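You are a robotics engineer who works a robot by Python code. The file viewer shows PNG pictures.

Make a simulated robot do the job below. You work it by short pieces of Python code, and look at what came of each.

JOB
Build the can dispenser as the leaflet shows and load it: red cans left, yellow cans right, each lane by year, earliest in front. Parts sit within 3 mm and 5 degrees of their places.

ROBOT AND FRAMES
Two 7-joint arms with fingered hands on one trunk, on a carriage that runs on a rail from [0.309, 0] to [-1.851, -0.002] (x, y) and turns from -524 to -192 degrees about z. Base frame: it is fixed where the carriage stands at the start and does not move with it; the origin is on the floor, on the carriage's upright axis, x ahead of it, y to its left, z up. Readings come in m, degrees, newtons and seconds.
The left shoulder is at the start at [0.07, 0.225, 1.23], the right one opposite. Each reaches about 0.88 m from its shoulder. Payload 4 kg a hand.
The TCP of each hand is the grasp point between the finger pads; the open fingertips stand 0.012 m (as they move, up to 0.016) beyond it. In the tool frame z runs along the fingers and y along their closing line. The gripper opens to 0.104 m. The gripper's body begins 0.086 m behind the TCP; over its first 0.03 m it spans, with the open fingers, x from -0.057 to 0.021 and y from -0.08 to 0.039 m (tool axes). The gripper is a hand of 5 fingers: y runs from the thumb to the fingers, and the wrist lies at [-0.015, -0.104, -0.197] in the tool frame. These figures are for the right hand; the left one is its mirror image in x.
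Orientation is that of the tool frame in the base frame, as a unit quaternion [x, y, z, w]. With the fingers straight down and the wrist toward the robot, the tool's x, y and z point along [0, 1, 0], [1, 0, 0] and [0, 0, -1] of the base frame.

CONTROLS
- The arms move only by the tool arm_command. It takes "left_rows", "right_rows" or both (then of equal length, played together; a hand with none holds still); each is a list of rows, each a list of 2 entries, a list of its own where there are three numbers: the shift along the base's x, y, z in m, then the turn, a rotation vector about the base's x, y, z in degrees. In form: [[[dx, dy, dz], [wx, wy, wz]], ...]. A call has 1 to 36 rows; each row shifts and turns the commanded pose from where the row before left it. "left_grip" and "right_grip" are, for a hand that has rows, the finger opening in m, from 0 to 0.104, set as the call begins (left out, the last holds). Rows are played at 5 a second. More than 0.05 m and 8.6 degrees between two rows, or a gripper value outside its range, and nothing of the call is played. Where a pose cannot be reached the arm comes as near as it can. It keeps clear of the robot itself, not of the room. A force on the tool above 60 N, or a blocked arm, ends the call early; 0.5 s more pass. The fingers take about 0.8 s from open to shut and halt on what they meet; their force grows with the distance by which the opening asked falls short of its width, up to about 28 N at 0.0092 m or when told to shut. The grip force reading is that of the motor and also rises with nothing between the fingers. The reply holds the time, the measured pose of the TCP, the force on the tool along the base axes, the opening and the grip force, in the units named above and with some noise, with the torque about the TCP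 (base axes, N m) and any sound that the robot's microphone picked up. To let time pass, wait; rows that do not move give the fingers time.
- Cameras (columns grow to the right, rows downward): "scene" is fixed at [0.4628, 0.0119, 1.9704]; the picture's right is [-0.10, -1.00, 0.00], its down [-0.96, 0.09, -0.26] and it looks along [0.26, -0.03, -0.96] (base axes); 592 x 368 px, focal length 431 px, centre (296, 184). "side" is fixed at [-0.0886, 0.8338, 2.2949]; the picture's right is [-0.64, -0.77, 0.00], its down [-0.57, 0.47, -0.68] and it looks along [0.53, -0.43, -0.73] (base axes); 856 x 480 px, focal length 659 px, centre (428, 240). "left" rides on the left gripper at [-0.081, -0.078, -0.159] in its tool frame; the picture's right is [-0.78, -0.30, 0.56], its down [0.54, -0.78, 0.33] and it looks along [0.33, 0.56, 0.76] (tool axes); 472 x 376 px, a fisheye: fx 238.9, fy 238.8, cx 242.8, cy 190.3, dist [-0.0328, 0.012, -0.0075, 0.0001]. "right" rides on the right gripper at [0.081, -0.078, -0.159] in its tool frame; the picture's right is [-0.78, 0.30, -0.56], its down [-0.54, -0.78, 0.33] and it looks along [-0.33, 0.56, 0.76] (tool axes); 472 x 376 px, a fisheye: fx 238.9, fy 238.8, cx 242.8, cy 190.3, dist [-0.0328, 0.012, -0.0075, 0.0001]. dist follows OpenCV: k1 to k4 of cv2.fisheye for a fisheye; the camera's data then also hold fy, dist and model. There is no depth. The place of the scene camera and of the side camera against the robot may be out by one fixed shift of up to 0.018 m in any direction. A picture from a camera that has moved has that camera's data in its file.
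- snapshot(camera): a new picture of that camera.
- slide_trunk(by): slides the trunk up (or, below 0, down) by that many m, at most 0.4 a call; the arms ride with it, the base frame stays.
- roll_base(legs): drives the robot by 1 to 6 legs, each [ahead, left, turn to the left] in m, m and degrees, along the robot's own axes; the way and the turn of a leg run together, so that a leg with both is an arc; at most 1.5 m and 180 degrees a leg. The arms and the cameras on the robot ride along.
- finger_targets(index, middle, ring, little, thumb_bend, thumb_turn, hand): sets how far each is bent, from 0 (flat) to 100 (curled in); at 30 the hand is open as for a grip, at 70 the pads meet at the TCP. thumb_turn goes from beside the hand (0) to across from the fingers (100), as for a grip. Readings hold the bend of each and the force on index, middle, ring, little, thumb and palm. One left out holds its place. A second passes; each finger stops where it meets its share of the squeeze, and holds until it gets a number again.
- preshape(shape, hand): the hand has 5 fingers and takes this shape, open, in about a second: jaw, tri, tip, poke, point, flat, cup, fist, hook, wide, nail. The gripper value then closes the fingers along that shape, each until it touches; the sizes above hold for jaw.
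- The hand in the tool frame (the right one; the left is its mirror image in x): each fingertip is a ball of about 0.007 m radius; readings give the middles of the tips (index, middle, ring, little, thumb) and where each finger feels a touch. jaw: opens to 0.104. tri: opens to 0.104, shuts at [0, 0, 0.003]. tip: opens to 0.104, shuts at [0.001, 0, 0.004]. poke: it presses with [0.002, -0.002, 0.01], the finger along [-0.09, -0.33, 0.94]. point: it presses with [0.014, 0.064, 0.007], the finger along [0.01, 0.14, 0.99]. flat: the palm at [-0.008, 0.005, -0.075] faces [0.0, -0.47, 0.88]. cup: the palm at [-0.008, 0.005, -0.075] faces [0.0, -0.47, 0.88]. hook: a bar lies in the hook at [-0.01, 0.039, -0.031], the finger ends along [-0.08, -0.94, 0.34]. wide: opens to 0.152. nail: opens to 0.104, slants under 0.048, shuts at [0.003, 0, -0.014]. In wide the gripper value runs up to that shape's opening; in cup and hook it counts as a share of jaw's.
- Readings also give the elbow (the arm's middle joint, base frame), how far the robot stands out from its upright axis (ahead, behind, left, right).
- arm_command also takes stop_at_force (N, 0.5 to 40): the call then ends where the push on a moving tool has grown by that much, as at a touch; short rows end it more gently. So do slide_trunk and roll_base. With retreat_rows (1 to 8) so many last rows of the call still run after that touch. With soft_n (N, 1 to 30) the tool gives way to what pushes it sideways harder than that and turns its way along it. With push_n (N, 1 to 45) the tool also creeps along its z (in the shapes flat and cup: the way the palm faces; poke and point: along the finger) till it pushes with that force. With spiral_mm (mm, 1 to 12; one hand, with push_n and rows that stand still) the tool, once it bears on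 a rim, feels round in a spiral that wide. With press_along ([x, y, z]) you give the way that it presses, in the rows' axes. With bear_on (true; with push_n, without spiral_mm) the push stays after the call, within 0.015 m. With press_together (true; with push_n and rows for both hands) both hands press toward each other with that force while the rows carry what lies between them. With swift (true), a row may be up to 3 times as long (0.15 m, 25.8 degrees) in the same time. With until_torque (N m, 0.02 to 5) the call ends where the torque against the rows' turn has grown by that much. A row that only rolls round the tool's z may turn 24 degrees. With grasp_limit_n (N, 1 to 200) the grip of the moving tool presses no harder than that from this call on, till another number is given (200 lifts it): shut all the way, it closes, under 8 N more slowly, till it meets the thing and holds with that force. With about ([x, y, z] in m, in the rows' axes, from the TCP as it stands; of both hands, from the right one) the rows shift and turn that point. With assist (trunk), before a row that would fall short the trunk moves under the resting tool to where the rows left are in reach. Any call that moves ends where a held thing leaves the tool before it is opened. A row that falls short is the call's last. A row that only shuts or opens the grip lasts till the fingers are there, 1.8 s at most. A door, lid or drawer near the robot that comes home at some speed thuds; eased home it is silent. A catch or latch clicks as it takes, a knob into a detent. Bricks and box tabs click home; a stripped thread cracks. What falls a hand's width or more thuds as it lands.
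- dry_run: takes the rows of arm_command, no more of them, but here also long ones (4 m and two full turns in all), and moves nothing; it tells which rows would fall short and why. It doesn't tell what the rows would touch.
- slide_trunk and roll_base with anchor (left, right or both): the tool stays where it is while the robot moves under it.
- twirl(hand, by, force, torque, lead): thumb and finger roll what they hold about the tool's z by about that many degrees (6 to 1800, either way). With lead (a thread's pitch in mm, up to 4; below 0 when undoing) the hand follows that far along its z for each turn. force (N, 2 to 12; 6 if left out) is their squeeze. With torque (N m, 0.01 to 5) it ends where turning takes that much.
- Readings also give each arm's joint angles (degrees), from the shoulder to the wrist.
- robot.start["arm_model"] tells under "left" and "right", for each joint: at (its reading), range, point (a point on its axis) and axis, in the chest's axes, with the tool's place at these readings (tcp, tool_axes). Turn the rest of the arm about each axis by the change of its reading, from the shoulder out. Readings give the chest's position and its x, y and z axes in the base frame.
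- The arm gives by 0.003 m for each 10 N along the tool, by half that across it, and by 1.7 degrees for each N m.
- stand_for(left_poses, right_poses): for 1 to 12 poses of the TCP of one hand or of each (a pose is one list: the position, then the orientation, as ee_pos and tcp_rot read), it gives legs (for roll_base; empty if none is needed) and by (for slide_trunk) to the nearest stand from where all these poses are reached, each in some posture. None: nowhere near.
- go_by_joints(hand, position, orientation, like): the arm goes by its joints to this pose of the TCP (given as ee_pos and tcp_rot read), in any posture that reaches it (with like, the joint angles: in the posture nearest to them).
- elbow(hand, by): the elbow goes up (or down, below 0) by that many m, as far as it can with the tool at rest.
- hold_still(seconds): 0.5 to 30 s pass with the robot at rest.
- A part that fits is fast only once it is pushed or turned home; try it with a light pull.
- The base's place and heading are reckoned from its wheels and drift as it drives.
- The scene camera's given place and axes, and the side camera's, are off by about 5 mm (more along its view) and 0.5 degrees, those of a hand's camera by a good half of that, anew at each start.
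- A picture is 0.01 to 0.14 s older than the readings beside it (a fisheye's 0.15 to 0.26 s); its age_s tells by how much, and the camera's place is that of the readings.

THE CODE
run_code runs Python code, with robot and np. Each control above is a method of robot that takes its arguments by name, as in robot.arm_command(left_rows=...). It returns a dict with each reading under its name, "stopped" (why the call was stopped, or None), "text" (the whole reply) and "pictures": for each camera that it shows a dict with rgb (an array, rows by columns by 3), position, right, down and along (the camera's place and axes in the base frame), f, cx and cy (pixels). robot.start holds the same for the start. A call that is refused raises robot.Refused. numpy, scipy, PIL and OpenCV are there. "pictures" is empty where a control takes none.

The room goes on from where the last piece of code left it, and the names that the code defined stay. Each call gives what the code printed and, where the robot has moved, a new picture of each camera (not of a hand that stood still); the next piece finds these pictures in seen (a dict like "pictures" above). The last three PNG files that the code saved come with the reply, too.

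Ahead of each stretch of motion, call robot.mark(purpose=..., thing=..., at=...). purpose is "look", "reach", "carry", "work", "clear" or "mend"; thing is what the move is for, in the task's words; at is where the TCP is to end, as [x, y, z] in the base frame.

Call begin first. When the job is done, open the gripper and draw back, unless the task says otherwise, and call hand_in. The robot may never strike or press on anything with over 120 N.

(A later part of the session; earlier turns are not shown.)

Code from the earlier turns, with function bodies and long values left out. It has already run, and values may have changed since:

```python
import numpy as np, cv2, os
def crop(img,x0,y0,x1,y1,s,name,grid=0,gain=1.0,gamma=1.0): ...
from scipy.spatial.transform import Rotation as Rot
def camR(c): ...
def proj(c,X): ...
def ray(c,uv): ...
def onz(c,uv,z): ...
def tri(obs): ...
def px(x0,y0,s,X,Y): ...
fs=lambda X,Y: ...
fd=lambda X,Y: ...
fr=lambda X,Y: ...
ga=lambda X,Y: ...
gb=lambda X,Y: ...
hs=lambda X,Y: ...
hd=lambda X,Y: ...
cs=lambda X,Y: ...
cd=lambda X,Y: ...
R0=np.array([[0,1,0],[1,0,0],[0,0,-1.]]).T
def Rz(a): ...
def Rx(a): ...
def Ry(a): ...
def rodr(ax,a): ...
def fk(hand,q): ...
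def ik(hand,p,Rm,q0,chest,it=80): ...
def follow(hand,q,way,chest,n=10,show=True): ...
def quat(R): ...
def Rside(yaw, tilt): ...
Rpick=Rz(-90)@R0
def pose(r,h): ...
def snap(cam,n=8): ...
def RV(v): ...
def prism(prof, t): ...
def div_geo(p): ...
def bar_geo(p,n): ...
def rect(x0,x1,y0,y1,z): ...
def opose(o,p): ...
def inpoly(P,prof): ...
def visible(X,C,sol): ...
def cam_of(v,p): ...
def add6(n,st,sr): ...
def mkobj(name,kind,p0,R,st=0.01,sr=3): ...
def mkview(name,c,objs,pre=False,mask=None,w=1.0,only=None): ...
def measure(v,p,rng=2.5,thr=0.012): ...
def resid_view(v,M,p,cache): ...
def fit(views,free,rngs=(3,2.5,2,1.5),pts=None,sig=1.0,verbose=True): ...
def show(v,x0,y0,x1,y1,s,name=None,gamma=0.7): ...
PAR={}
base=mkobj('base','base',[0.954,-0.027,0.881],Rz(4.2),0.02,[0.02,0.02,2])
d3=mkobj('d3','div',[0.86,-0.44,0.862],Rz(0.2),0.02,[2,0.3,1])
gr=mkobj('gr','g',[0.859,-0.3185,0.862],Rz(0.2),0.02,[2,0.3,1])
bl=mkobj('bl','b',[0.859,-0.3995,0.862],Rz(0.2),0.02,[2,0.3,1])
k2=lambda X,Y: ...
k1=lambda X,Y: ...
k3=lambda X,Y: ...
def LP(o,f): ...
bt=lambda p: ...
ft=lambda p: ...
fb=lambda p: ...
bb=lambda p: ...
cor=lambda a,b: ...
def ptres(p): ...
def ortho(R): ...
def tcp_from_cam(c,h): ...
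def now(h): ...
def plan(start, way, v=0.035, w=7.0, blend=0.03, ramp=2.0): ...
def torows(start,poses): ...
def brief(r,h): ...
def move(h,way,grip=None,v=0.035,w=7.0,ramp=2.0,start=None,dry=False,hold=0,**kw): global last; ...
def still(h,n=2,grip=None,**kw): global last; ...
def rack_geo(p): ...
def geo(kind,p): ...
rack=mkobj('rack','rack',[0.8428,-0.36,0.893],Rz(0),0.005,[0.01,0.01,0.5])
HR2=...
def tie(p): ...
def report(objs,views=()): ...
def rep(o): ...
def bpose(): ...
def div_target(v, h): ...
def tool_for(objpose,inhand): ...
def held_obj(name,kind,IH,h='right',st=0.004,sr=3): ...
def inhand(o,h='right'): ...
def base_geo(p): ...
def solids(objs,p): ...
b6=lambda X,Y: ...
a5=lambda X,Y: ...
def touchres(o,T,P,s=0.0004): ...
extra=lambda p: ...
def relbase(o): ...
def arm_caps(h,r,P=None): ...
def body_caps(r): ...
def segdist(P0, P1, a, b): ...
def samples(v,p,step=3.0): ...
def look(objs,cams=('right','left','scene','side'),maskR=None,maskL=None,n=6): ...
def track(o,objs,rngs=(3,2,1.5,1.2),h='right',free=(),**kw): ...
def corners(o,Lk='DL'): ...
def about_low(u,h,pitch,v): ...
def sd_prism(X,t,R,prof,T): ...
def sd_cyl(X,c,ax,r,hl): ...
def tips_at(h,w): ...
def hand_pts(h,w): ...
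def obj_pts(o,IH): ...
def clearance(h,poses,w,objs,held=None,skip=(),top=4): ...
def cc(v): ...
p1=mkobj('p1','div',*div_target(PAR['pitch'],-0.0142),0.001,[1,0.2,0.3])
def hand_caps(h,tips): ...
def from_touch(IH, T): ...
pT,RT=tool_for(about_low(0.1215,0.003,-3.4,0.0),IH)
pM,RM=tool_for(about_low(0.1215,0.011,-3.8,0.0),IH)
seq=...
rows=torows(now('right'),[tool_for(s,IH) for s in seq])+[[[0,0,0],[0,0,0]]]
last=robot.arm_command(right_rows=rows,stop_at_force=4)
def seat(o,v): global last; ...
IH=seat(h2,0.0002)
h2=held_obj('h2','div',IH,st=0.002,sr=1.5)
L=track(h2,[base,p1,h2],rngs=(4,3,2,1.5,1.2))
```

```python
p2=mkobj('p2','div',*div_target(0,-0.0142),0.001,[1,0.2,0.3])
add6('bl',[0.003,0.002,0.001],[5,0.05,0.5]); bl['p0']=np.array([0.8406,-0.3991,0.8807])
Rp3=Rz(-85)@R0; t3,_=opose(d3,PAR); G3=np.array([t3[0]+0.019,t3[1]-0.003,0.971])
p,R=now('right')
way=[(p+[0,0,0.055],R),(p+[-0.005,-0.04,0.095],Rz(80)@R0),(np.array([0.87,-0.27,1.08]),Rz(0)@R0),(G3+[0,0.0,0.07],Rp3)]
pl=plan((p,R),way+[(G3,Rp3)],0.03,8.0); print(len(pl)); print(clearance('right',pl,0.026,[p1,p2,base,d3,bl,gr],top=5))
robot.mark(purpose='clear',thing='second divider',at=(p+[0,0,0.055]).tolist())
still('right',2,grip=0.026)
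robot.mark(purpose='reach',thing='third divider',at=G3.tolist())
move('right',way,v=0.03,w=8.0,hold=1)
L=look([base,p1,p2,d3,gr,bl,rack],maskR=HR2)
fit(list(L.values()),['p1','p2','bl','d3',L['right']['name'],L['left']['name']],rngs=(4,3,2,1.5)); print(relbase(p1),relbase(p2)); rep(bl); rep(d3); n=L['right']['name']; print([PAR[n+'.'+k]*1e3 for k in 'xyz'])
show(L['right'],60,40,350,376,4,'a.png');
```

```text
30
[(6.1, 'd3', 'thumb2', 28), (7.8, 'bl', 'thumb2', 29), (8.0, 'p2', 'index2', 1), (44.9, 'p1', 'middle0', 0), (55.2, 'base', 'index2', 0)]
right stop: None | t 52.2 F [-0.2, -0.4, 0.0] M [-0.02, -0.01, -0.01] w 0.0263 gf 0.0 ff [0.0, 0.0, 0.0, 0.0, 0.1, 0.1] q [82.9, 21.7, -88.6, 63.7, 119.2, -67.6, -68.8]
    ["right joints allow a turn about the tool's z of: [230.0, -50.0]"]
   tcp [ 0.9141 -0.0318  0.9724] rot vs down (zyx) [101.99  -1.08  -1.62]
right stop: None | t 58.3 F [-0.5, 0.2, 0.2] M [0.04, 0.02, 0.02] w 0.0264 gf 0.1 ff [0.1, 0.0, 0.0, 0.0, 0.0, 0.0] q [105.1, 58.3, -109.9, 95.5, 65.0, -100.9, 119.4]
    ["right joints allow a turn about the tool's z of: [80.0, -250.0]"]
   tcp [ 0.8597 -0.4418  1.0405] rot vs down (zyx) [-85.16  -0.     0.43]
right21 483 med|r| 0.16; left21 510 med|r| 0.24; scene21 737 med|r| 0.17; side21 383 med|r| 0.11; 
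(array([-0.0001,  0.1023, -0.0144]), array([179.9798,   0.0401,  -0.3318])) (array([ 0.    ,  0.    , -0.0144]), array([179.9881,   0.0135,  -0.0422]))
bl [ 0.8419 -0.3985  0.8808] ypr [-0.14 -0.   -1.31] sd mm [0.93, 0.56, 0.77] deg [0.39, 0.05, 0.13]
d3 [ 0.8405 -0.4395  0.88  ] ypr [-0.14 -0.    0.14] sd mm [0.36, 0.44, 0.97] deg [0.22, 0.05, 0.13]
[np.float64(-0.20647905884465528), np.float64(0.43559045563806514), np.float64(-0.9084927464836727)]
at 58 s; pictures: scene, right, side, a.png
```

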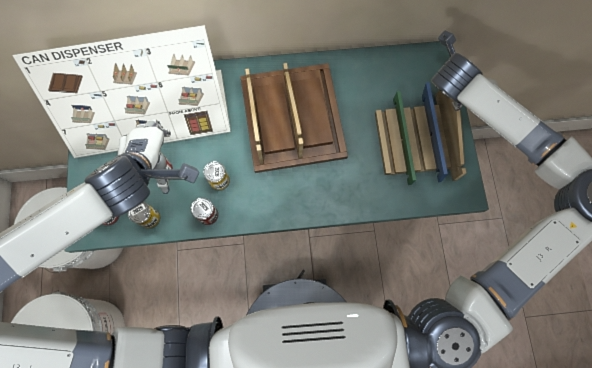

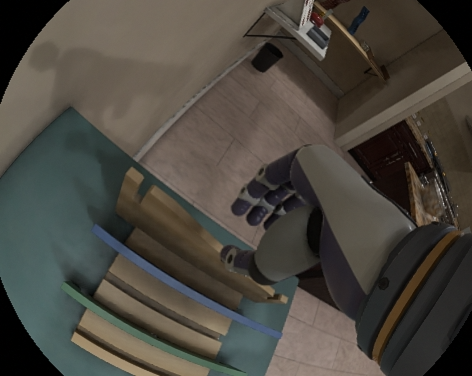

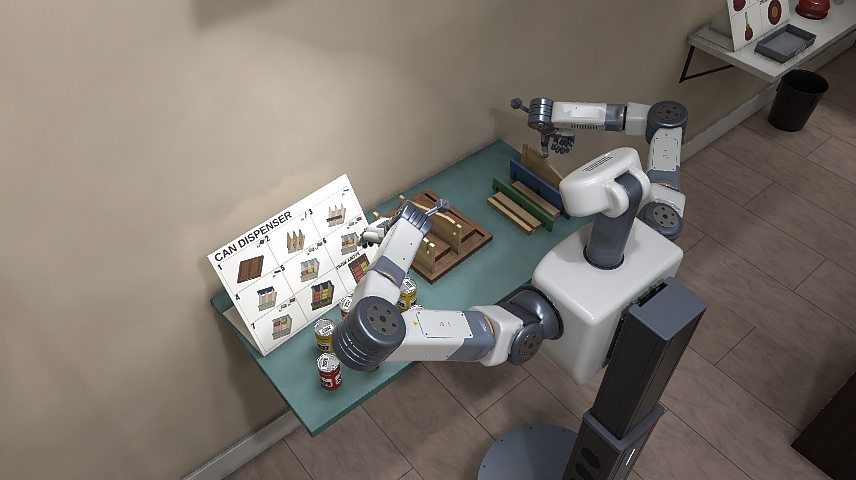

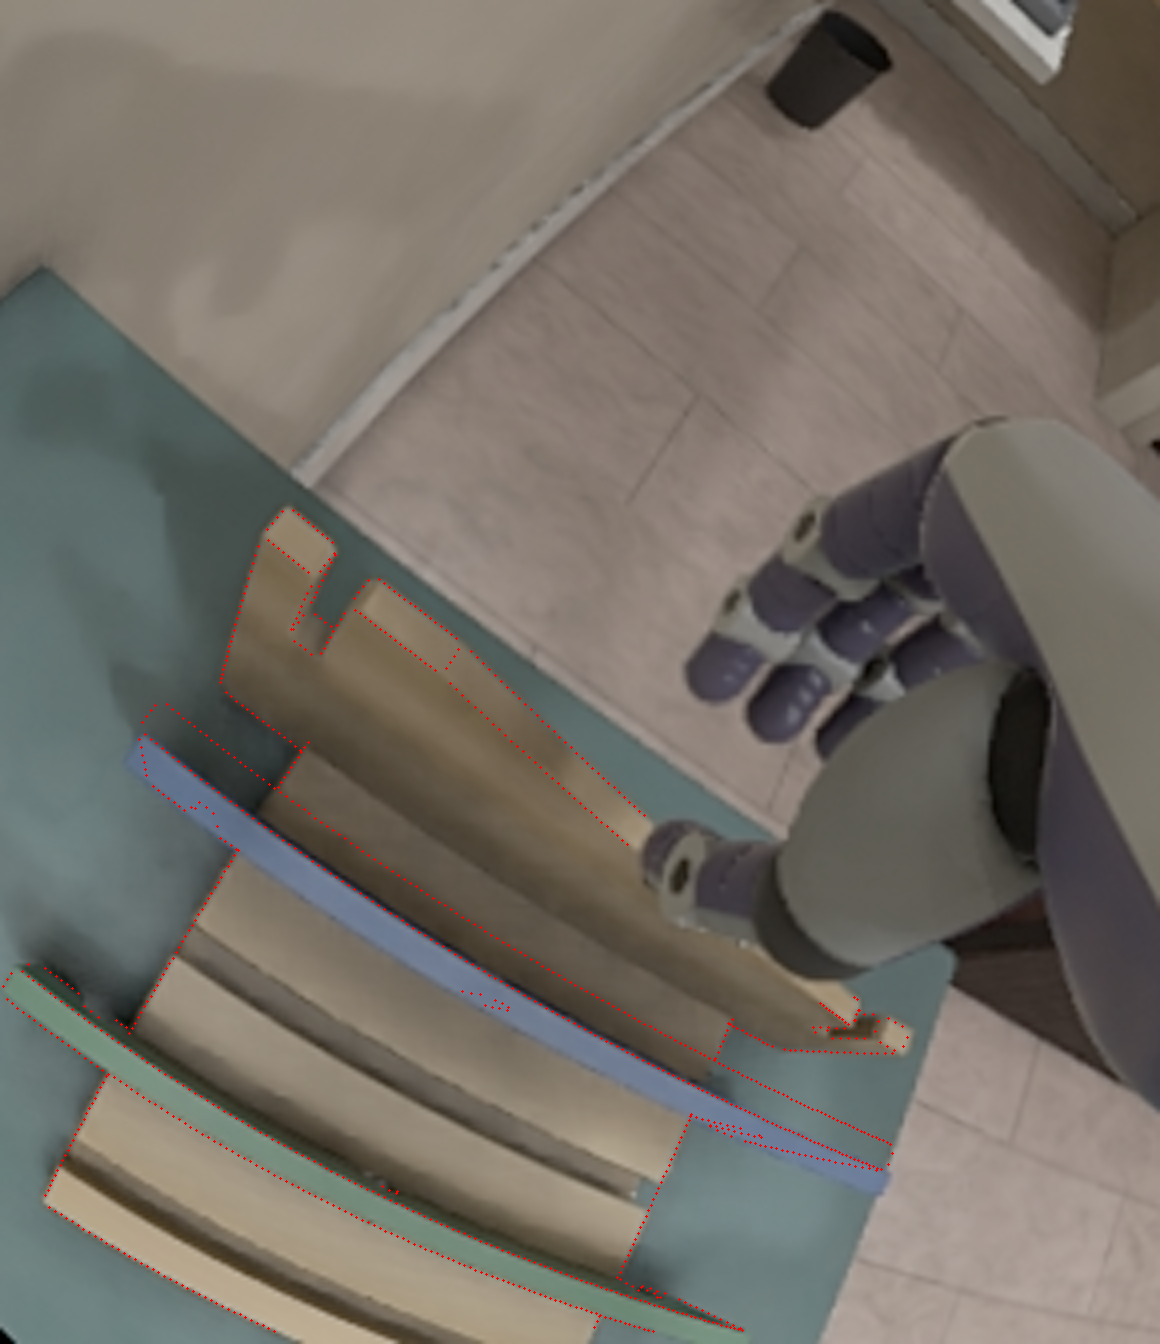

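```python
PAR['bl.rx']=-8.0; PAR['bl.z']=0.0005
fit([L['right'],L['scene'],L['side']],['bl',L['right']['name']],rngs=(3,2,1.5)); rep(bl)
G3=np.array([0.8595,-0.4415,0.964])
print(clearance('right',[(G3,Rp3)],0.026,[d3,bl,gr],top=3))
robot.mark(purpose='reach',thing='third divider',at=G3.tolist())
move('right',[(G3,Rp3)],v=0.025,ramp=1.5)
if abs(last['right_contact_force'][2])<3:
    still('right',11,grip=0.0)
    print(last['right_fingertips'],last.get('right_touch'))
```

```text
right21 495 med|r| 0.17; scene21 746 med|r| 0.16; side21 390 med|r| 0.10; 
bl [ 0.8401 -0.399   0.8805] ypr [-0.18 -0.01 -7.77] sd mm [0.75, 1.25, 0.74] deg [0.84, 0.05, 0.12]
[(7.6, 'd3', 'thumb2', 0), (10.8, 'bl', 'thumb1', 0), (74.2, 'table', 'middle2', 0)]
right stop: None | t 59.6 F [0.0, 1.0, -1.0] M [0.0, -0.03, 0.01] w 0.0264 gf 0.1 ff [0.0, 0.0, 0.0, 0.1, 0.0, 0.0] q [98.5, 56.6, -113.6, 93.7, 62.6, -93.6, 124.1]
    ["right joints allow a turn about the tool's z of: [70.0, -260.0]"]
   tcp [ 0.8594 -0.44    0.9624] rot vs down (zyx) [-85.24   0.13  -0.14]
right stop: None | t 62.6 F [0.3, 0.7, 1.6] M [-0.03, -0.03, 0.15] w 0.0001 gf 28.1 ff [15.9, 5.5, 5.6, 1.4, 27.9, 0.2] q [98.5, 56.8, -113.6, 94.1, 62.3, -93.4, 123.9]
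    ["right joints allow a turn about the tool's z of: [70.0, -260.0]"]
   tcp [ 0.859  -0.4405  0.963 ] rot vs down (zyx) [-84.72   0.06  -0.03]
[[0.0063, 0.0066, 0.0044], [-0.0106, 0.0062, 0.0027], [-0.0283, 0.0039, 0.001], [-0.0418, 0.0015, -0.0137], [0.0011, -0.0119, 0.0027]] [[0.007, 0.0037, 0.0051], [-0.0105, 0.0013, 0.002], [-0.0267, -0.0007, 0.0003], [-0.041, -0.0029, -0.0117], [0.0011, -0.0068, 0.0032]]
at 63 s; pictures: scene, right, side
```

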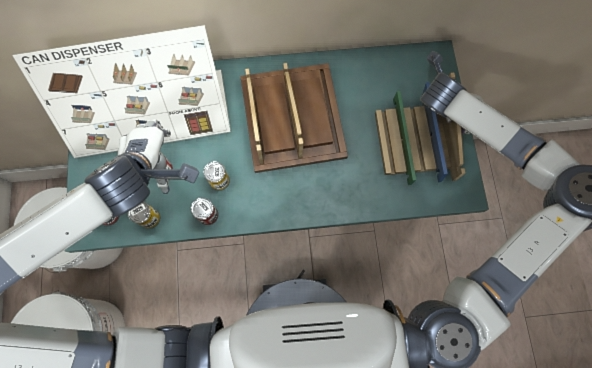

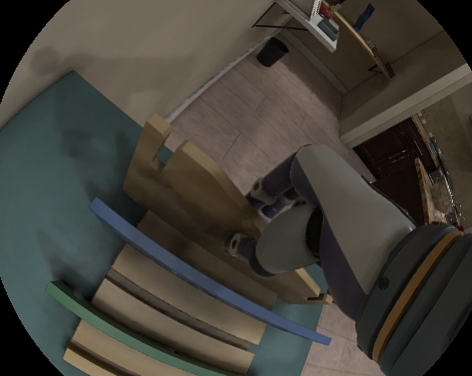

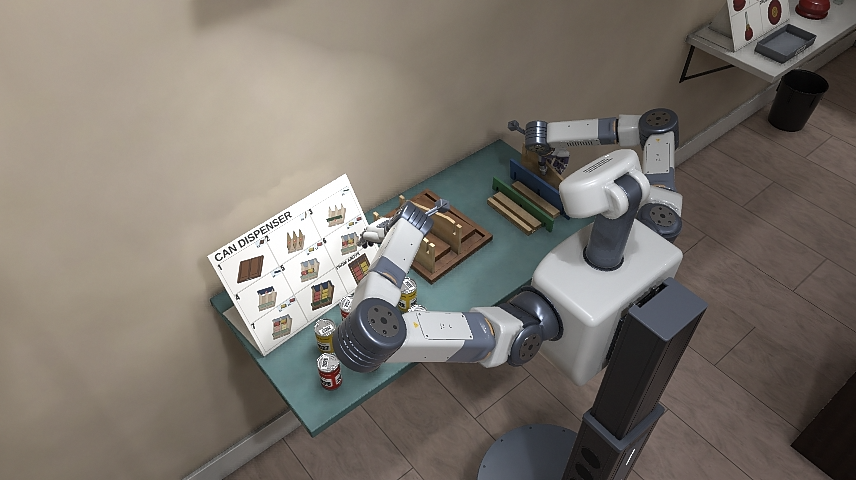

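```python
IH=from_touch(inhand(d3),last['right_touch']); print(IH[0],Rot.from_matrix(IH[1]@Rpick).as_euler('ZYX',degrees=True))
vq=-PAR['pitch']
pH,RH=tool_for(about_low(0.1215,0.014,-3.0,vq),IH); print(pH,Rot.from_matrix(RH@R0.T).as_euler('ZYX',degrees=True))
p,R=now('right')
way=[(p+[0,0,0.095],R),(np.array([0.865,-0.42,1.085]),Rz(-70)@R0),(np.array([0.89,-0.26,1.095]),Rz(15)@R0),(pH+[0,0,0.06],RH),(pH,RH)]
pl=plan((p,R),way,0.03,7.8); print(len(pl)); cl=clearance('right',pl[2:],0.009,[p1,p2,base,bl,gr],held=obj_pts(d3,IH),top=5); print(cl)
if cl[0][0]>5:
    robot.mark(purpose='carry',thing='third divider',at=(pH-[0,0,0.034]).tolist())
    move('right',way,v=0.03,w=7.8,hold=2)
    IH=from_touch(IH,last['right_touch'])
    h3=held_obj('h3','div',IH,st=0.003,sr=2); print(relbase(h3))
    L=track(h3,[base,p1,p2,h3],rngs=(5,4,3,2,1.5,1.2)); corners(h3)
    show(L['right'],20,40,350,376,4,'a.png'); show(L['left'],270,0,472,210,6,'b.png');
```

```text
[-0.0183 -0.005   0.083 ] [7.7401 0.0399 0.0807]
[ 0.925  -0.1324  1.0031] [101.5062  -0.4776   2.9231]
32
[(7.2, 'base', 'held', 29), (28.9, 'bl', 'held', 3), (34.0, 'table', 'held', 29), (57.3, 'p2', 'index0', 29), (69.0, 'gr', 'held', 19)]
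right stop: None | t 69.5 F [0.0, 0.0, -1.2] M [0.03, -0.01, 0.01] w 0.0 gf 27.5 ff [19.0, 4.5, 3.5, 0.4, 27.3, 0.0] q [87.1, 28.6, -90.3, 58.2, 125.7, -78.9, -75.6]
    ["right joints allow a turn about the tool's z of: [240.0, -40.0]"]
   tcp [ 0.9266 -0.1328  1.0031] rot vs down (zyx) [101.2   -0.51   2.58]
(array([-0.0006, -0.1031,  0.0206]), array([178.6587,  -2.6711,  -0.0309]))
right22 558 med|r| 0.28; left22 546 med|r| 0.28; scene22 470 med|r| 0.19; side22 220 med|r| 0.13; 
rel base mm [   3.77 -104.4    15.69] ypr [176.98  -0.85   1.01] sd [0.6, 0.25, 0.57] touch [-0.18 -0.23  1.07  0.6   0.96]
  right view corr [-0.1, -0.2, 0.6] [0.04, -0.02, 0.06]
  corner 1 [-120.4  -97.8   17.5]
  corner -1 [ 128.  -110.9   13.8]
at 70 s; pictures: scene, right, side, a.png, b.png
```

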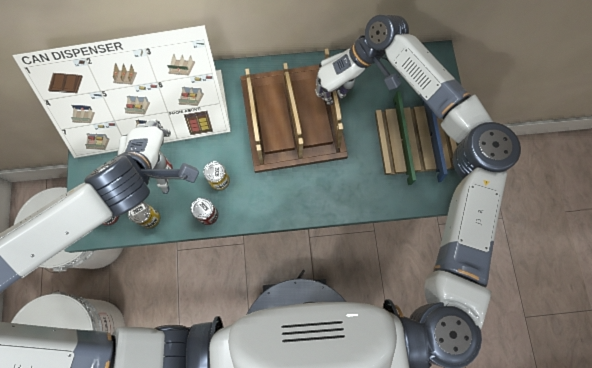

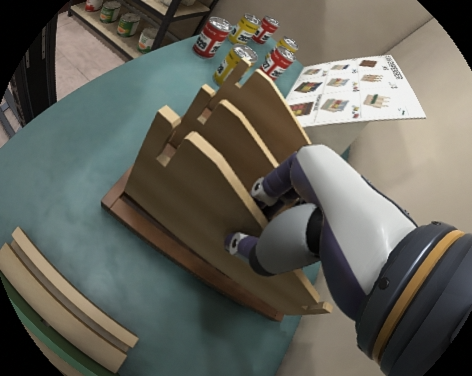

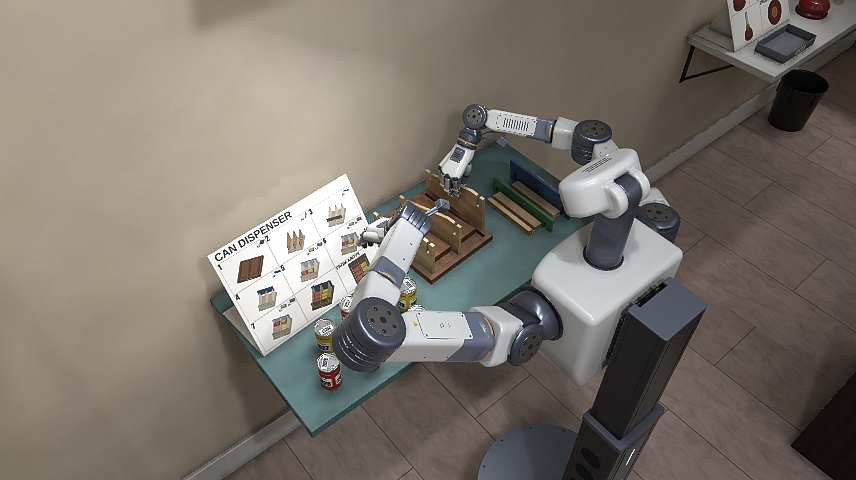

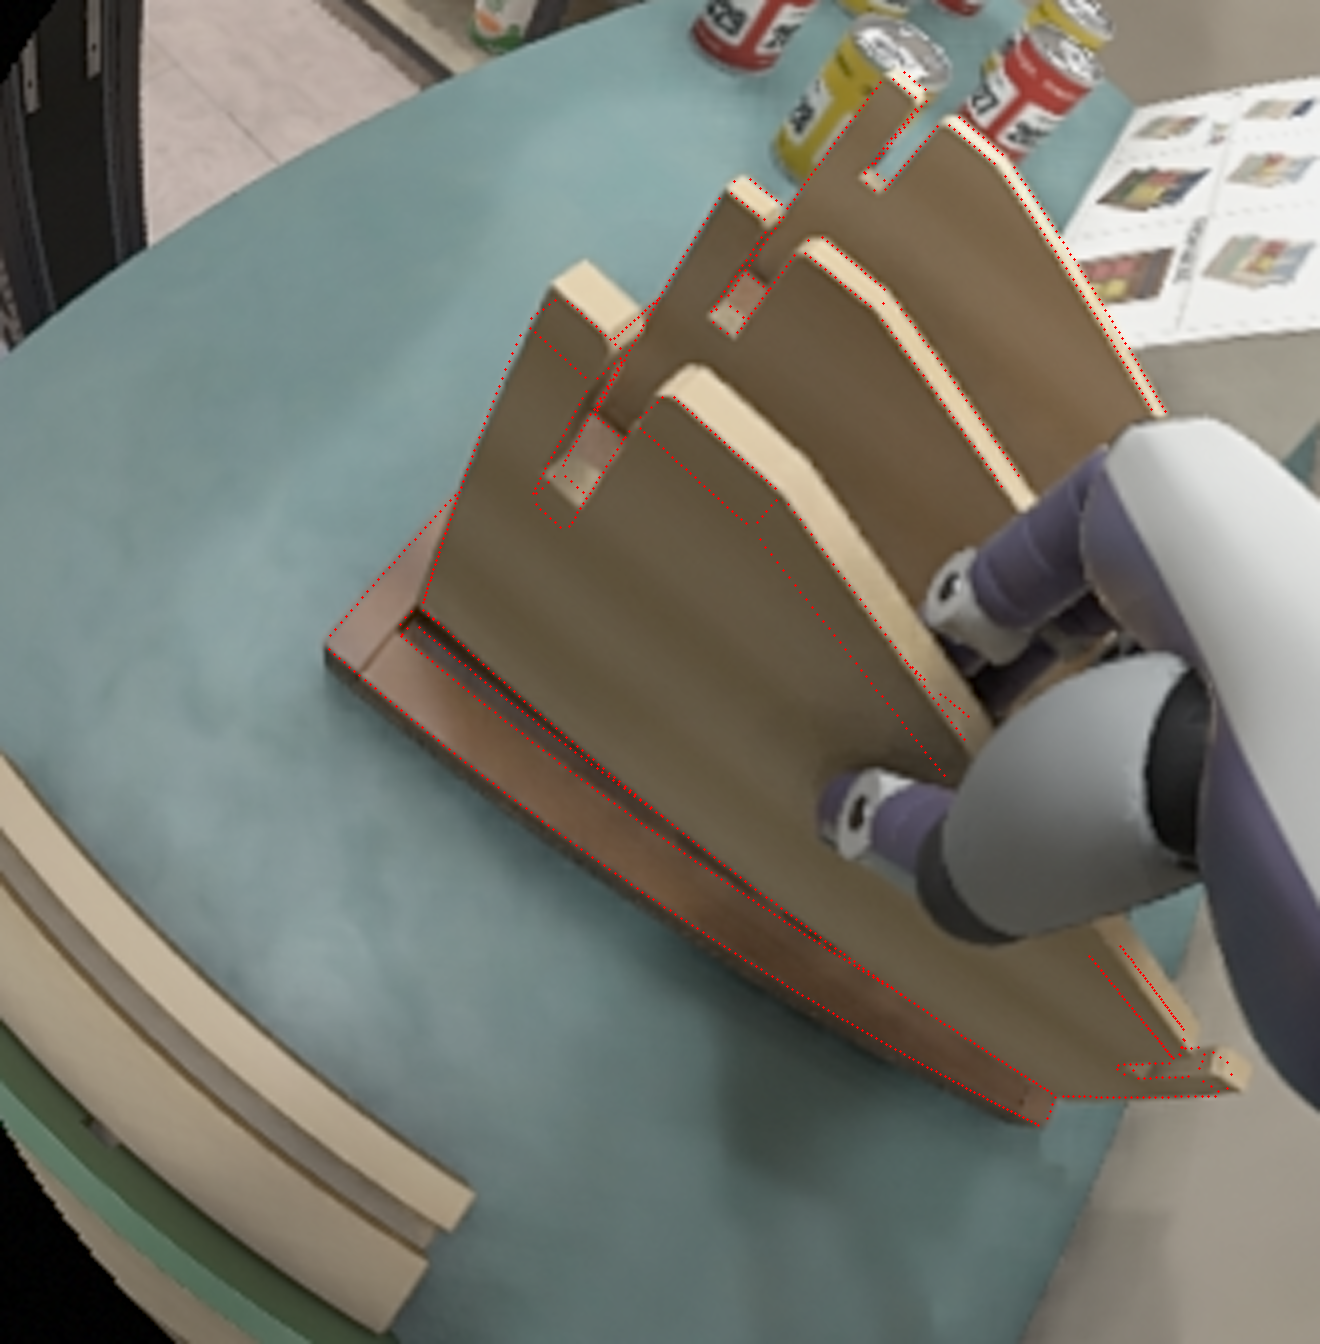

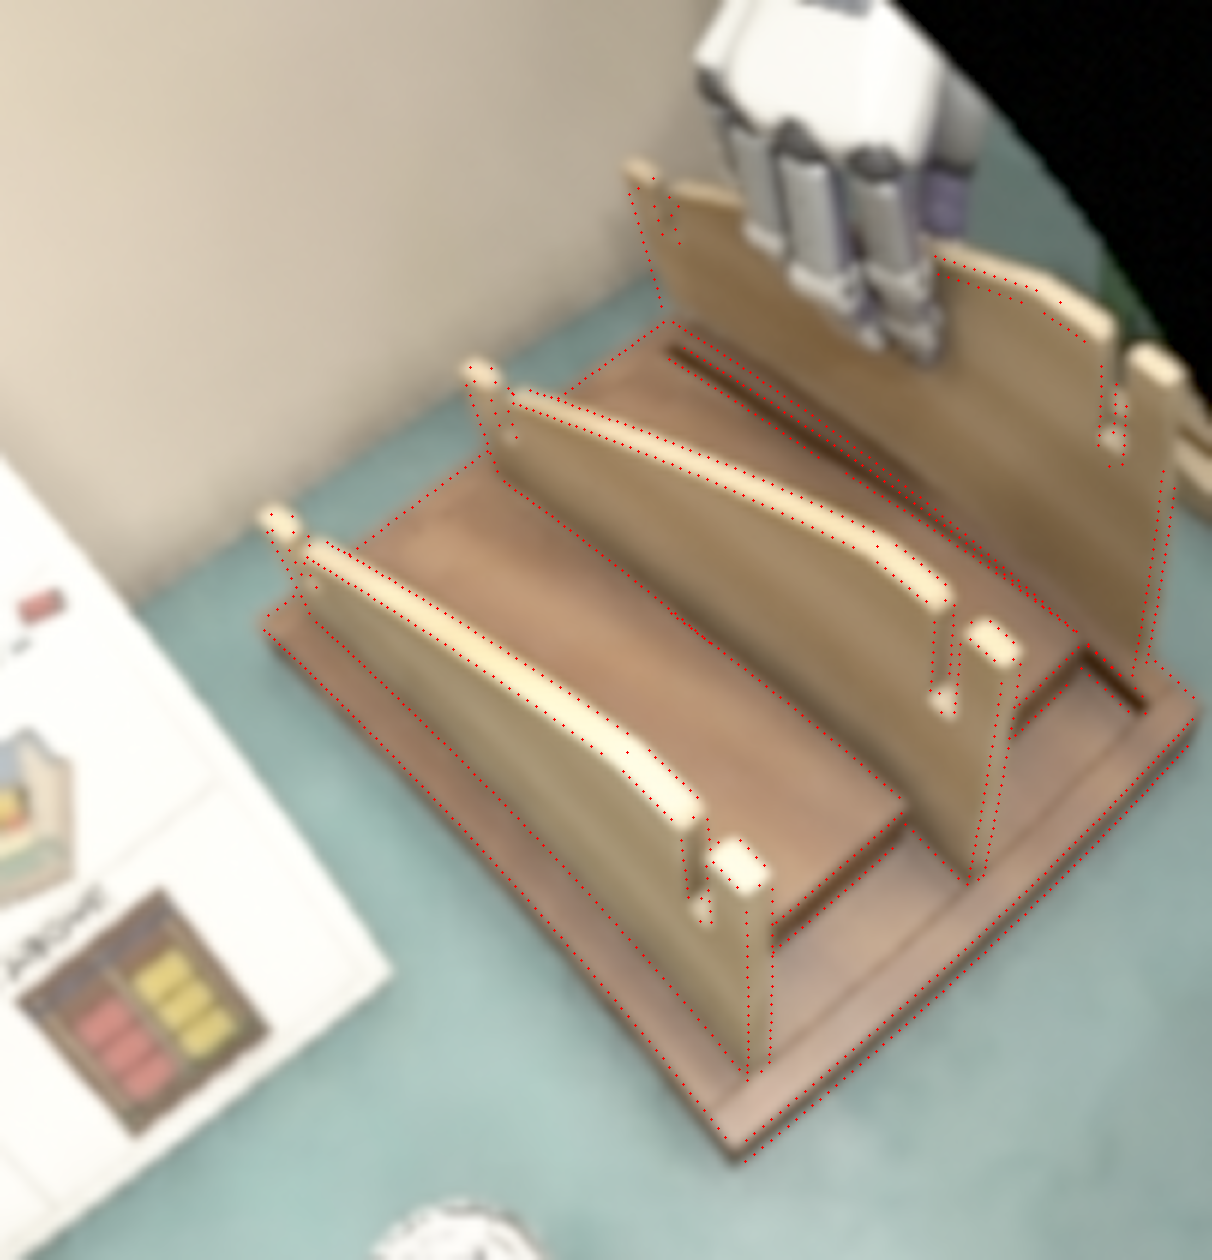

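```python
def coarse(name,kind,IH,objs,h='right',rng=(6,4,3),v=None):
    # search the in-hand turn about the thumb's touch for the best edge score in the hand camera
    p,R=now(h); th=np.array(last[h+'_touch'][-1],float); o=held_obj(name,kind,IH,h,0.002,1.2)
    v=v or look(objs+[o],cams=(h,))[h]; c=cam_of(v,PAR)
    v2=dict(v); v2['objs']=[o]; v2['only']=None; m=samples(v2,PAR,2.0)[0]; E=geo(kind,PAR)[0]
    Xl=E[m['ei'],0]+(E[m['ei'],1]-E[m['ei'],0])*m['t'][:,None]; Xt=Xl@IH[1].T+IH[0]; n=np.c_[-m['tg'][:,1],m['tg'][:,0]]
    im=cv2.GaussianBlur(v['im'].astype(np.float32),(0,0),1.0); gx=cv2.Sobel(im,-1,1,0)/8; gy=cv2.Sobel(im,-1,0,1)/8; H,W=gx.shape[:2]
    def score(x):
        Rr=RV(x[:3]); uv=proj(c,((Xt-th)@Rr.T+th+x[3:]*1e-3)@R.T+p).astype(np.float32); u=uv[:,0:1].copy(); w=uv[:,1:2].copy()
        g=cv2.remap(gx,u,w,cv2.INTER_LINEAR)[:,0]*n[:,0:1]+cv2.remap(gy,u,w,cv2.INTER_LINEAR)[:,0]*n[:,1:2]
        return -np.sqrt(np.linalg.norm(g,axis=1)).mean()+2e-4*(x[3:]**2).sum()
    cand=sorted([(score(np.array([a,b,cc_,0,0,0.])),a,b,cc_) for a in np.arange(-rng[0],rng[0]+.1,0.75) for b in np.arange(-rng[1],rng[1]+.1,0.75) for cc_ in np.arange(-rng[2],rng[2]+.1,0.75)])
    from scipy.optimize import minimize
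    best=min([minimize(score,np.r_[q[1:],0,0,0.],method='Nelder-Mead',options=dict(initial_simplex=np.r_[q[1:],0,0,0.]+np.r_[np.zeros((1,6)),np.eye(6)*0.7],maxfev=400)) for q in cand[:6]],key=lambda r:r.fun)
    print('coarse',best.x.round(2),round(best.fun,4),round(score(np.zeros(6)),4)); Rr=RV(best.x[:3])
    return Rr@(IH[0]-th)+th+best.x[3:]*1e-3,Rr@IH[1]
IHc=coarse('h3','div',IH,[base,p1,p2])
h3=held_obj('h3','div',IHc,st=0.003,sr=2); print(relbase(h3))
L=track(h3,[base,p1,p2,h3],rngs=(2.5,2,1.5,1.2)); corners(h3)
show(L['right'],20,40,350,376,4,'a.png');
```

```text
coarse [ 3.97 -0.97  1.93 -1.64  2.46 -0.31] -0.286 -0.1146
(array([ 0.0029, -0.1065,  0.0211]), array([176.7755,  -1.0504,   3.8061]))
right24 609 med|r| 0.20; left24 552 med|r| 0.27; scene24 476 med|r| 0.16; side24 221 med|r| 0.11; 
rel base mm [   2.96 -107.3    23.17] ypr [177.05  -1.41   3.41] sd [0.32, 0.23, 0.38] touch [-0.23 -0.36  0.78 -0.26  1.13]
  right view corr [-0.1, -0.6, 0.7] [0.08, -0.05, 0.04]
  corner 1 [-121.2 -100.9   26.2]
  corner -1 [ 127.1 -113.7   20.1]
at 70 s; pictures: a.png
```

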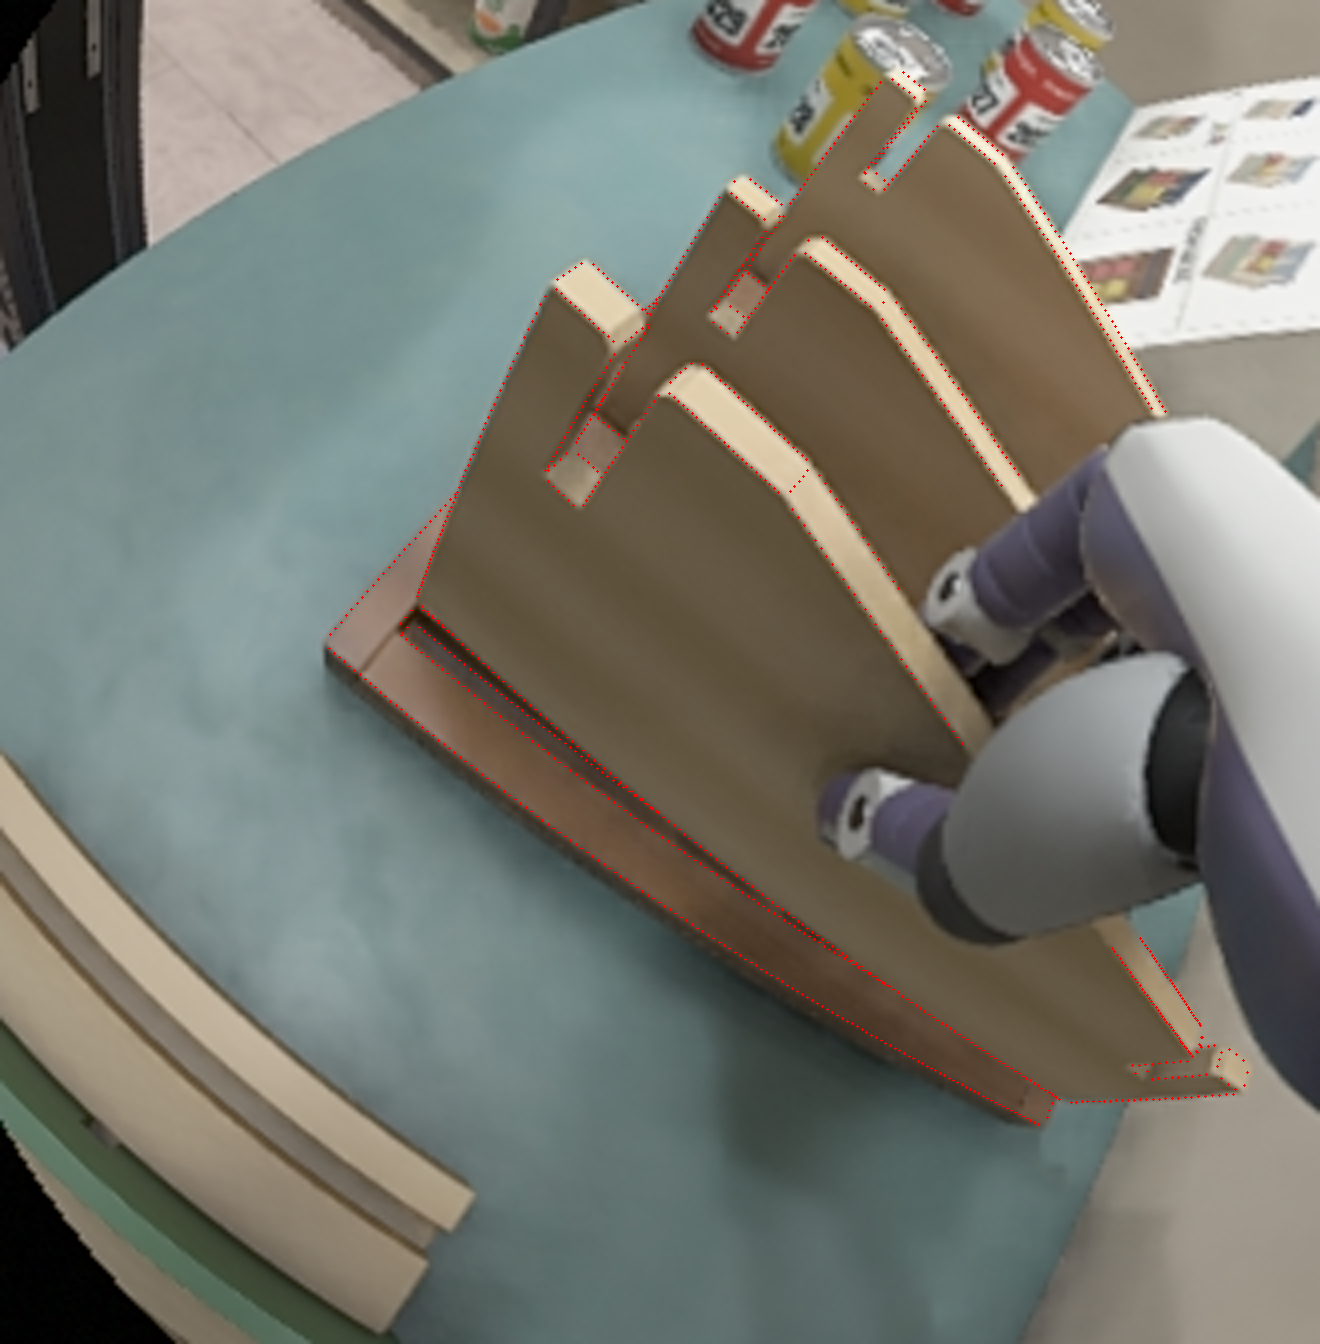

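```python
IH=inhand(h3)
pT,RT=tool_for(about_low(0.1215,0.003,-3.2,vq),IH); pM,RM=tool_for(about_low(0.1215,0.012,-3.0,vq),IH)
robot.mark(purpose='carry',thing='third divider',at=(pT-[0,0,0.024]).tolist())
move('right',[(pM,RM),(pT,RT)],v=0.008,w=2,ramp=1.2,hold=2); print(pT)
IHc=coarse('h3','div',IH,[base,p1,p2],rng=(1.5,1.5,1.5))
h3=held_obj('h3','div',IHc,st=0.002,sr=1)
L=track(h3,[base,p1,p2,h3],rngs=(2.5,2,1.5,1.2)); corners(h3)
show(L['right'],20,40,350,376,4,'a.png');
```

```text
right stop: None | t 71.0 F [0.6, 0.7, -1.3] M [-0.01, -0.01, -0.05] w 0.0 gf 28.3 ff [19.0, 4.4, 3.9, 0.8, 28.0, 0.1] q [84.4, 27.7, -88.4, 54.4, 127.9, -81.9, -80.9]
    ["right joints allow a turn about the tool's z of: [240.0, -40.0]"]
   tcp [ 0.9223 -0.1328  0.9922] rot vs down (zyx) [104.01  -4.22   3.58]
[ 0.9232 -0.1333  0.9907]
coarse [-0.24  0.17  0.1   0.1   0.55  0.93] -0.2956 -0.2905
right26 648 med|r| 0.22; left26 524 med|r| 0.26; scene26 465 med|r| 0.17; side26 212 med|r| 0.11; 
rel base mm [  -3.27 -101.95    9.65] ypr [179.91  -3.12   0.11] sd [0.31, 0.23, 0.35] touch [0.37 0.4  0.02 0.25 0.83]
  right view corr [0.2, -1.1, -0.7] [-0.05, -0.06, 0.01]
  corner 1 [-127.5 -101.8   16.4]
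  corner -1 [ 120.9 -102.1    2.9]
at 71 s; pictures: scene, right, side, a.png
```

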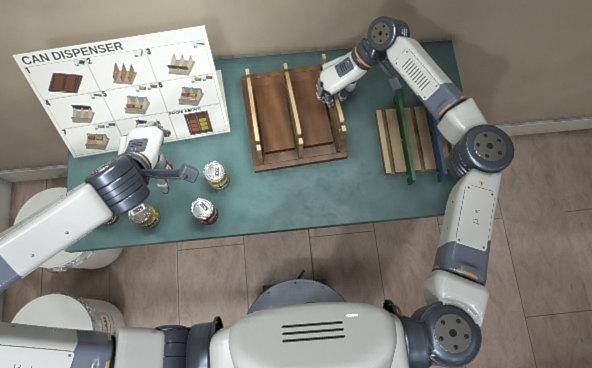

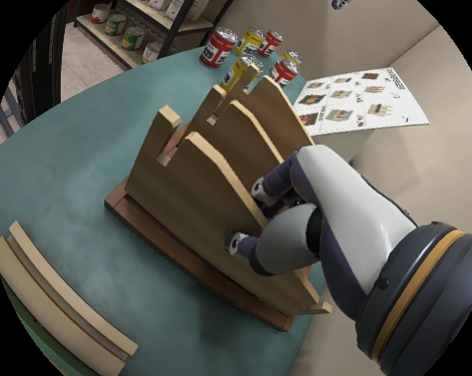

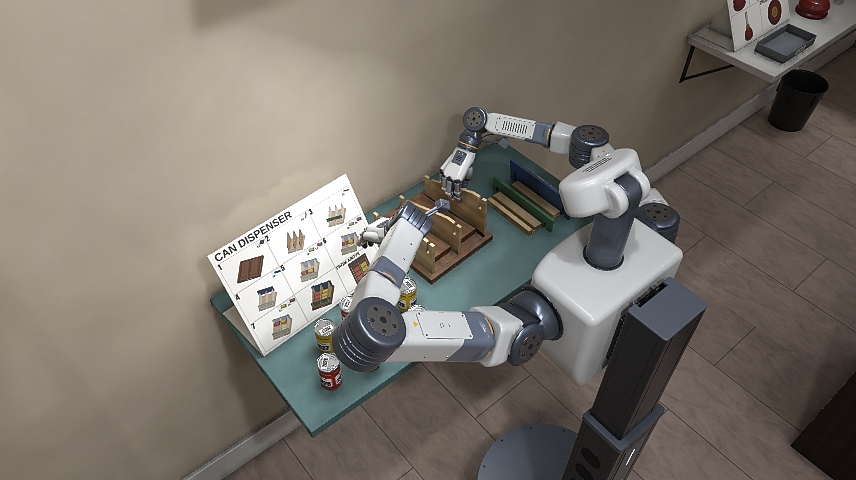

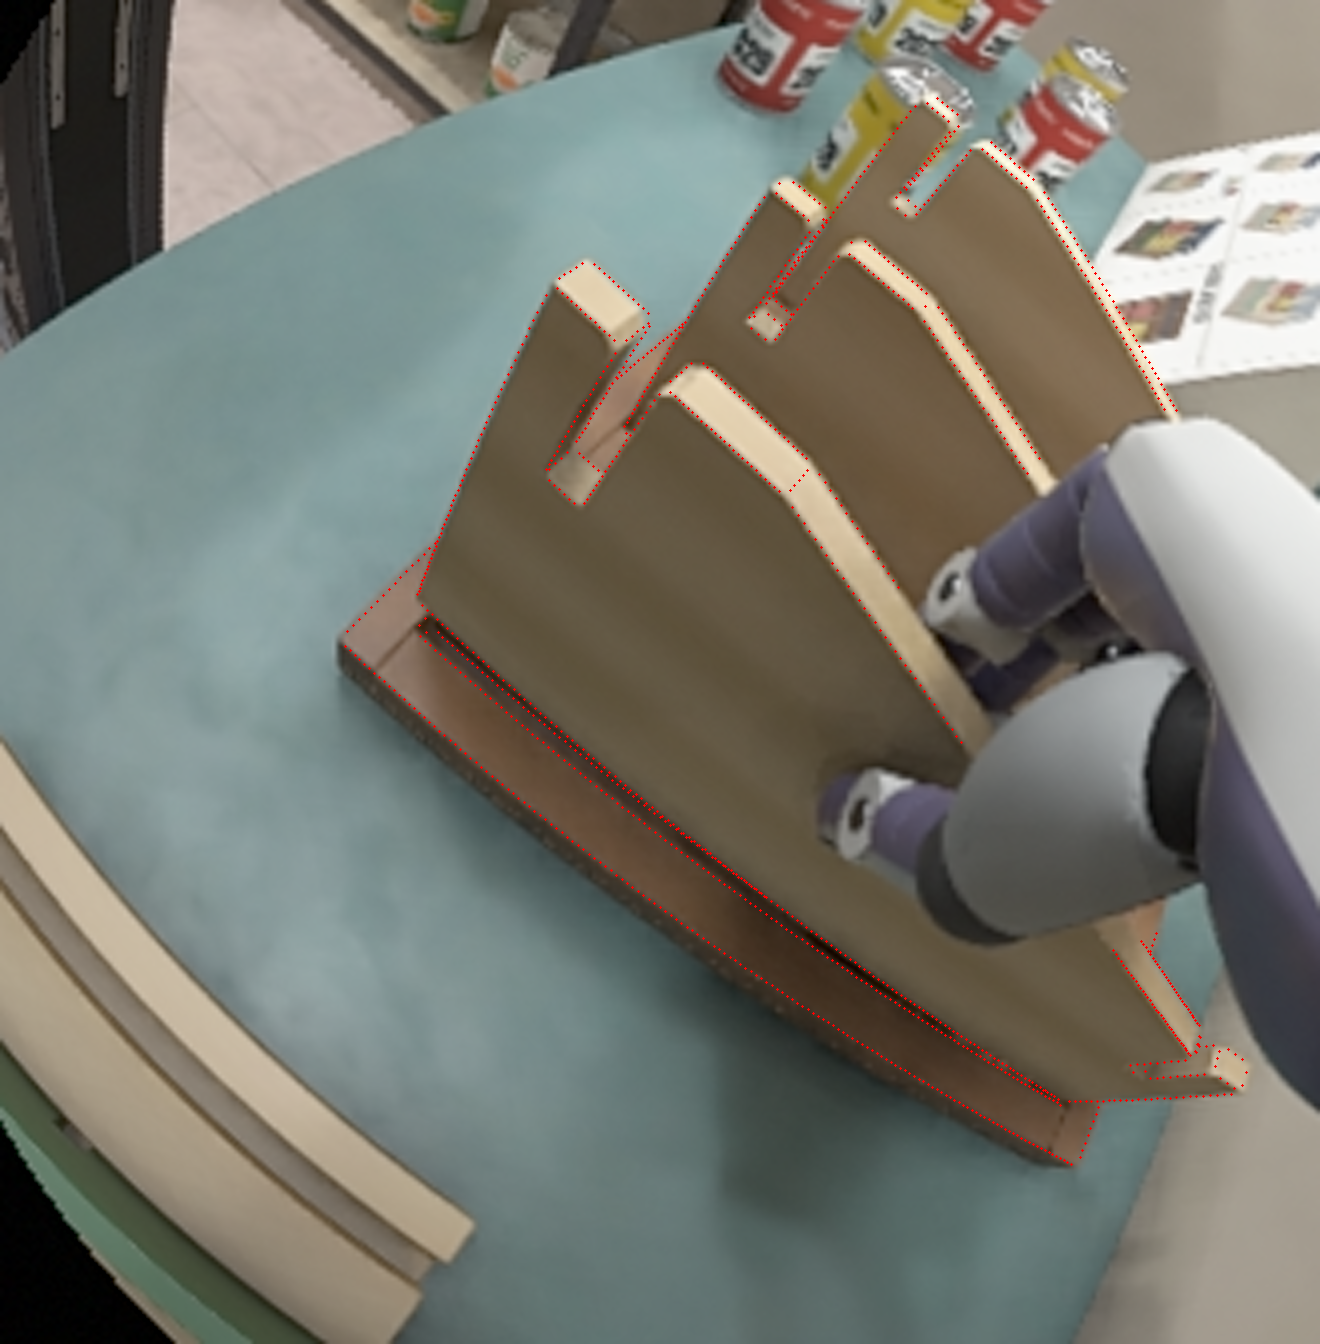

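```python
IH=inhand(h3)
seq=[about_low(0.1212,0.000,-3.15,vq),about_low(0.1215,-0.003,-3.2,vq),about_low(0.1222,-0.006,-3.2,vq),about_low(0.1232,-0.009,-3.2,vq)]
rows=torows(now('right'),[tool_for(s,IH) for s in seq])+[[[0,0,0],[0,0,0]]]
last=robot.arm_command(right_rows=rows,stop_at_force=4); brief(last,'right')
IHc=coarse('h3','div',IH,[base,p1,p2],rng=(1.5,3,1.5))
h3=held_obj('h3','div',IHc,st=0.002,sr=1.5); corners(h3)
L=track(h3,[base,p1,p2,h3],rngs=(2.5,2,1.5,1.2)); corners(h3)
```

```text
right stop: None | t 72.5 F [-0.2, 0.6, -0.5] M [0.01, 0.01, 0.01] w 0.0 gf 28.3 ff [19.3, 4.9, 3.7, 0.7, 28.2, 0.1] q [83.3, 26.8, -88.3, 52.8, 127.4, -81.7, -82.1]
    ["right joints allow a turn about the tool's z of: [240.0, -30.0]"]
   tcp [ 0.9237 -0.1324  0.9802] rot vs down (zyx) [104.06  -4.16   3.64]
coarse [-1.11 -0.36 -0.3  -0.    1.29 -1.06] -0.2713 -0.2189
  corner 1 [-126.1  -99.3    5.4]
  corner -1 [122.4 -98.3  -7.6]
right28 617 med|r| 0.22; left28 490 med|r| 0.25; scene28 454 med|r| 0.18; side28 190 med|r| 0.10; 
rel base mm [  -0.49 -100.47   -1.67] ypr [-179.88   -2.84   -0.51] sd [0.32, 0.29, 0.36] touch [0.34 0.75 0.03 0.31 0.86]
  right view corr [0.8, -1.0, -0.3] [0.02, -0.08, -0.08]
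  corner 1 [-124.7 -100.7    4.5]
  corner -1 [ 123.7 -100.2   -7.8]
at 73 s; pictures: scene, right, side
```

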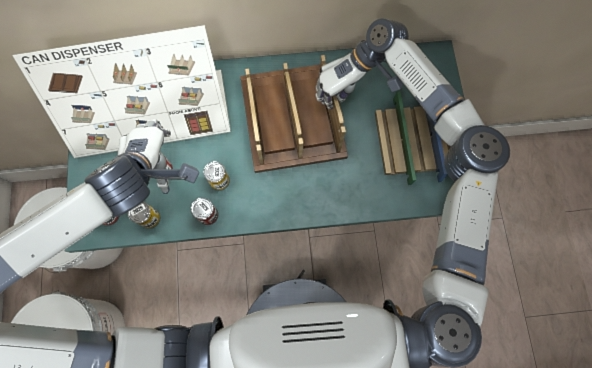

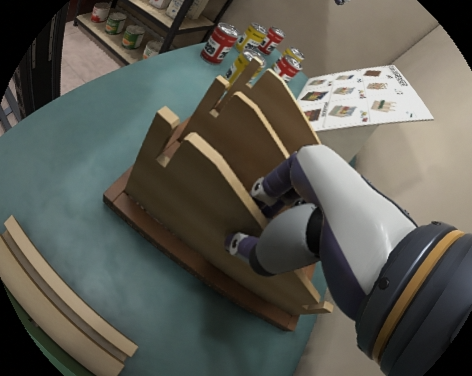

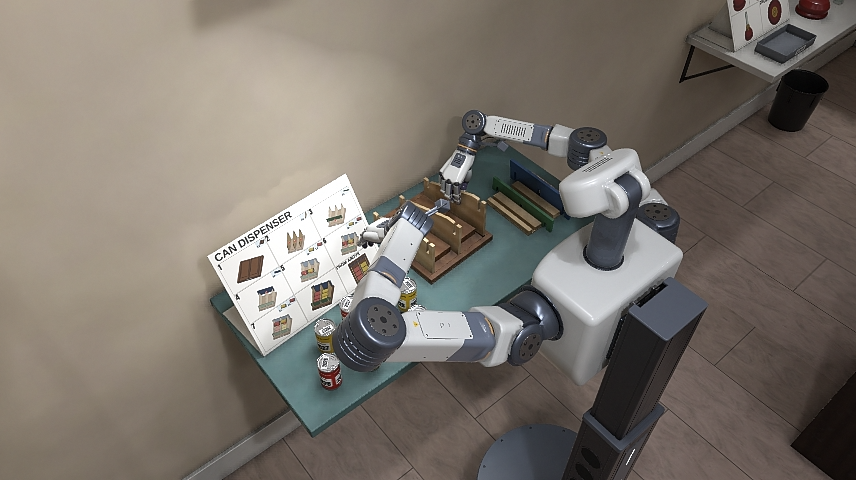

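```python
robot.mark(purpose='work',thing='third divider',at=tool_for(about_low(0.1244,-0.014,0,vq),inhand(h3))[0].tolist())
IH=seat(h3,-0.1012)
IHc=coarse('h3','div',IH,[base,p1,p2],rng=(1.5,3,1.5))
h3=held_obj('h3','div',IHc,st=0.002,sr=1.5); corners(h3)
L=track(h3,[base,p1,p2,h3],rngs=(2.5,2,1.5,1.2)); corners(h3)
show(L['right'],20,40,350,376,4,'a.png');
```

```text
right stop: stopped in row 8 (right hand): the force on the tool changed by as much as was asked; the commanded pose now lies on the row's line, as far along as the tool got | t 74.8 F [0.5, 0.9, 0.7] M [0.04, -0.01, -0.02] w 0.0 gf 28.2 ff [20.1, 4.9, 3.2, 0.8, 28.9, 0.0] q [81.8, 29.1, -87.8, 57.5, 125.2, -77.6, -82.1]
    ["right joints allow a turn about the tool's z of: [250.0, -50.0]", "stopped in row 8 (right hand): the force on the tool changed by as much as was asked; the commanded pose now lies on the row's line, as far along as the tool got"]
   tcp [ 0.9222 -0.1332  0.9662] rot vs down (zyx) [104.15  -3.36   0.95]
coarse [-0.78 -0.02  0.01  1.14  1.32 -0.4 ] -0.2579 -0.2201
  corner 1 [-123.9  -99.5  -13.7]
  corner -1 [124.8 -99.5 -14.5]
right30 581 med|r| 0.24; left30 494 med|r| 0.25; scene30 454 med|r| 0.16; side30 186 med|r| 0.12; 
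rel base mm [   0.12 -100.98  -14.05] ypr [-179.98   -0.15   -0.51] sd [0.35, 0.6, 0.39] touch [-0.03 -0.15 -0.5  -0.33  0.17]
  right view corr [-0.6, -0.5, -0.3] [0.07, 0.02, -0.02]
  corner 1 [-124.3 -101.   -13.7]
  corner -1 [ 124.5 -100.9  -14.4]
at 75 s; pictures: scene, right, side, a.png
```

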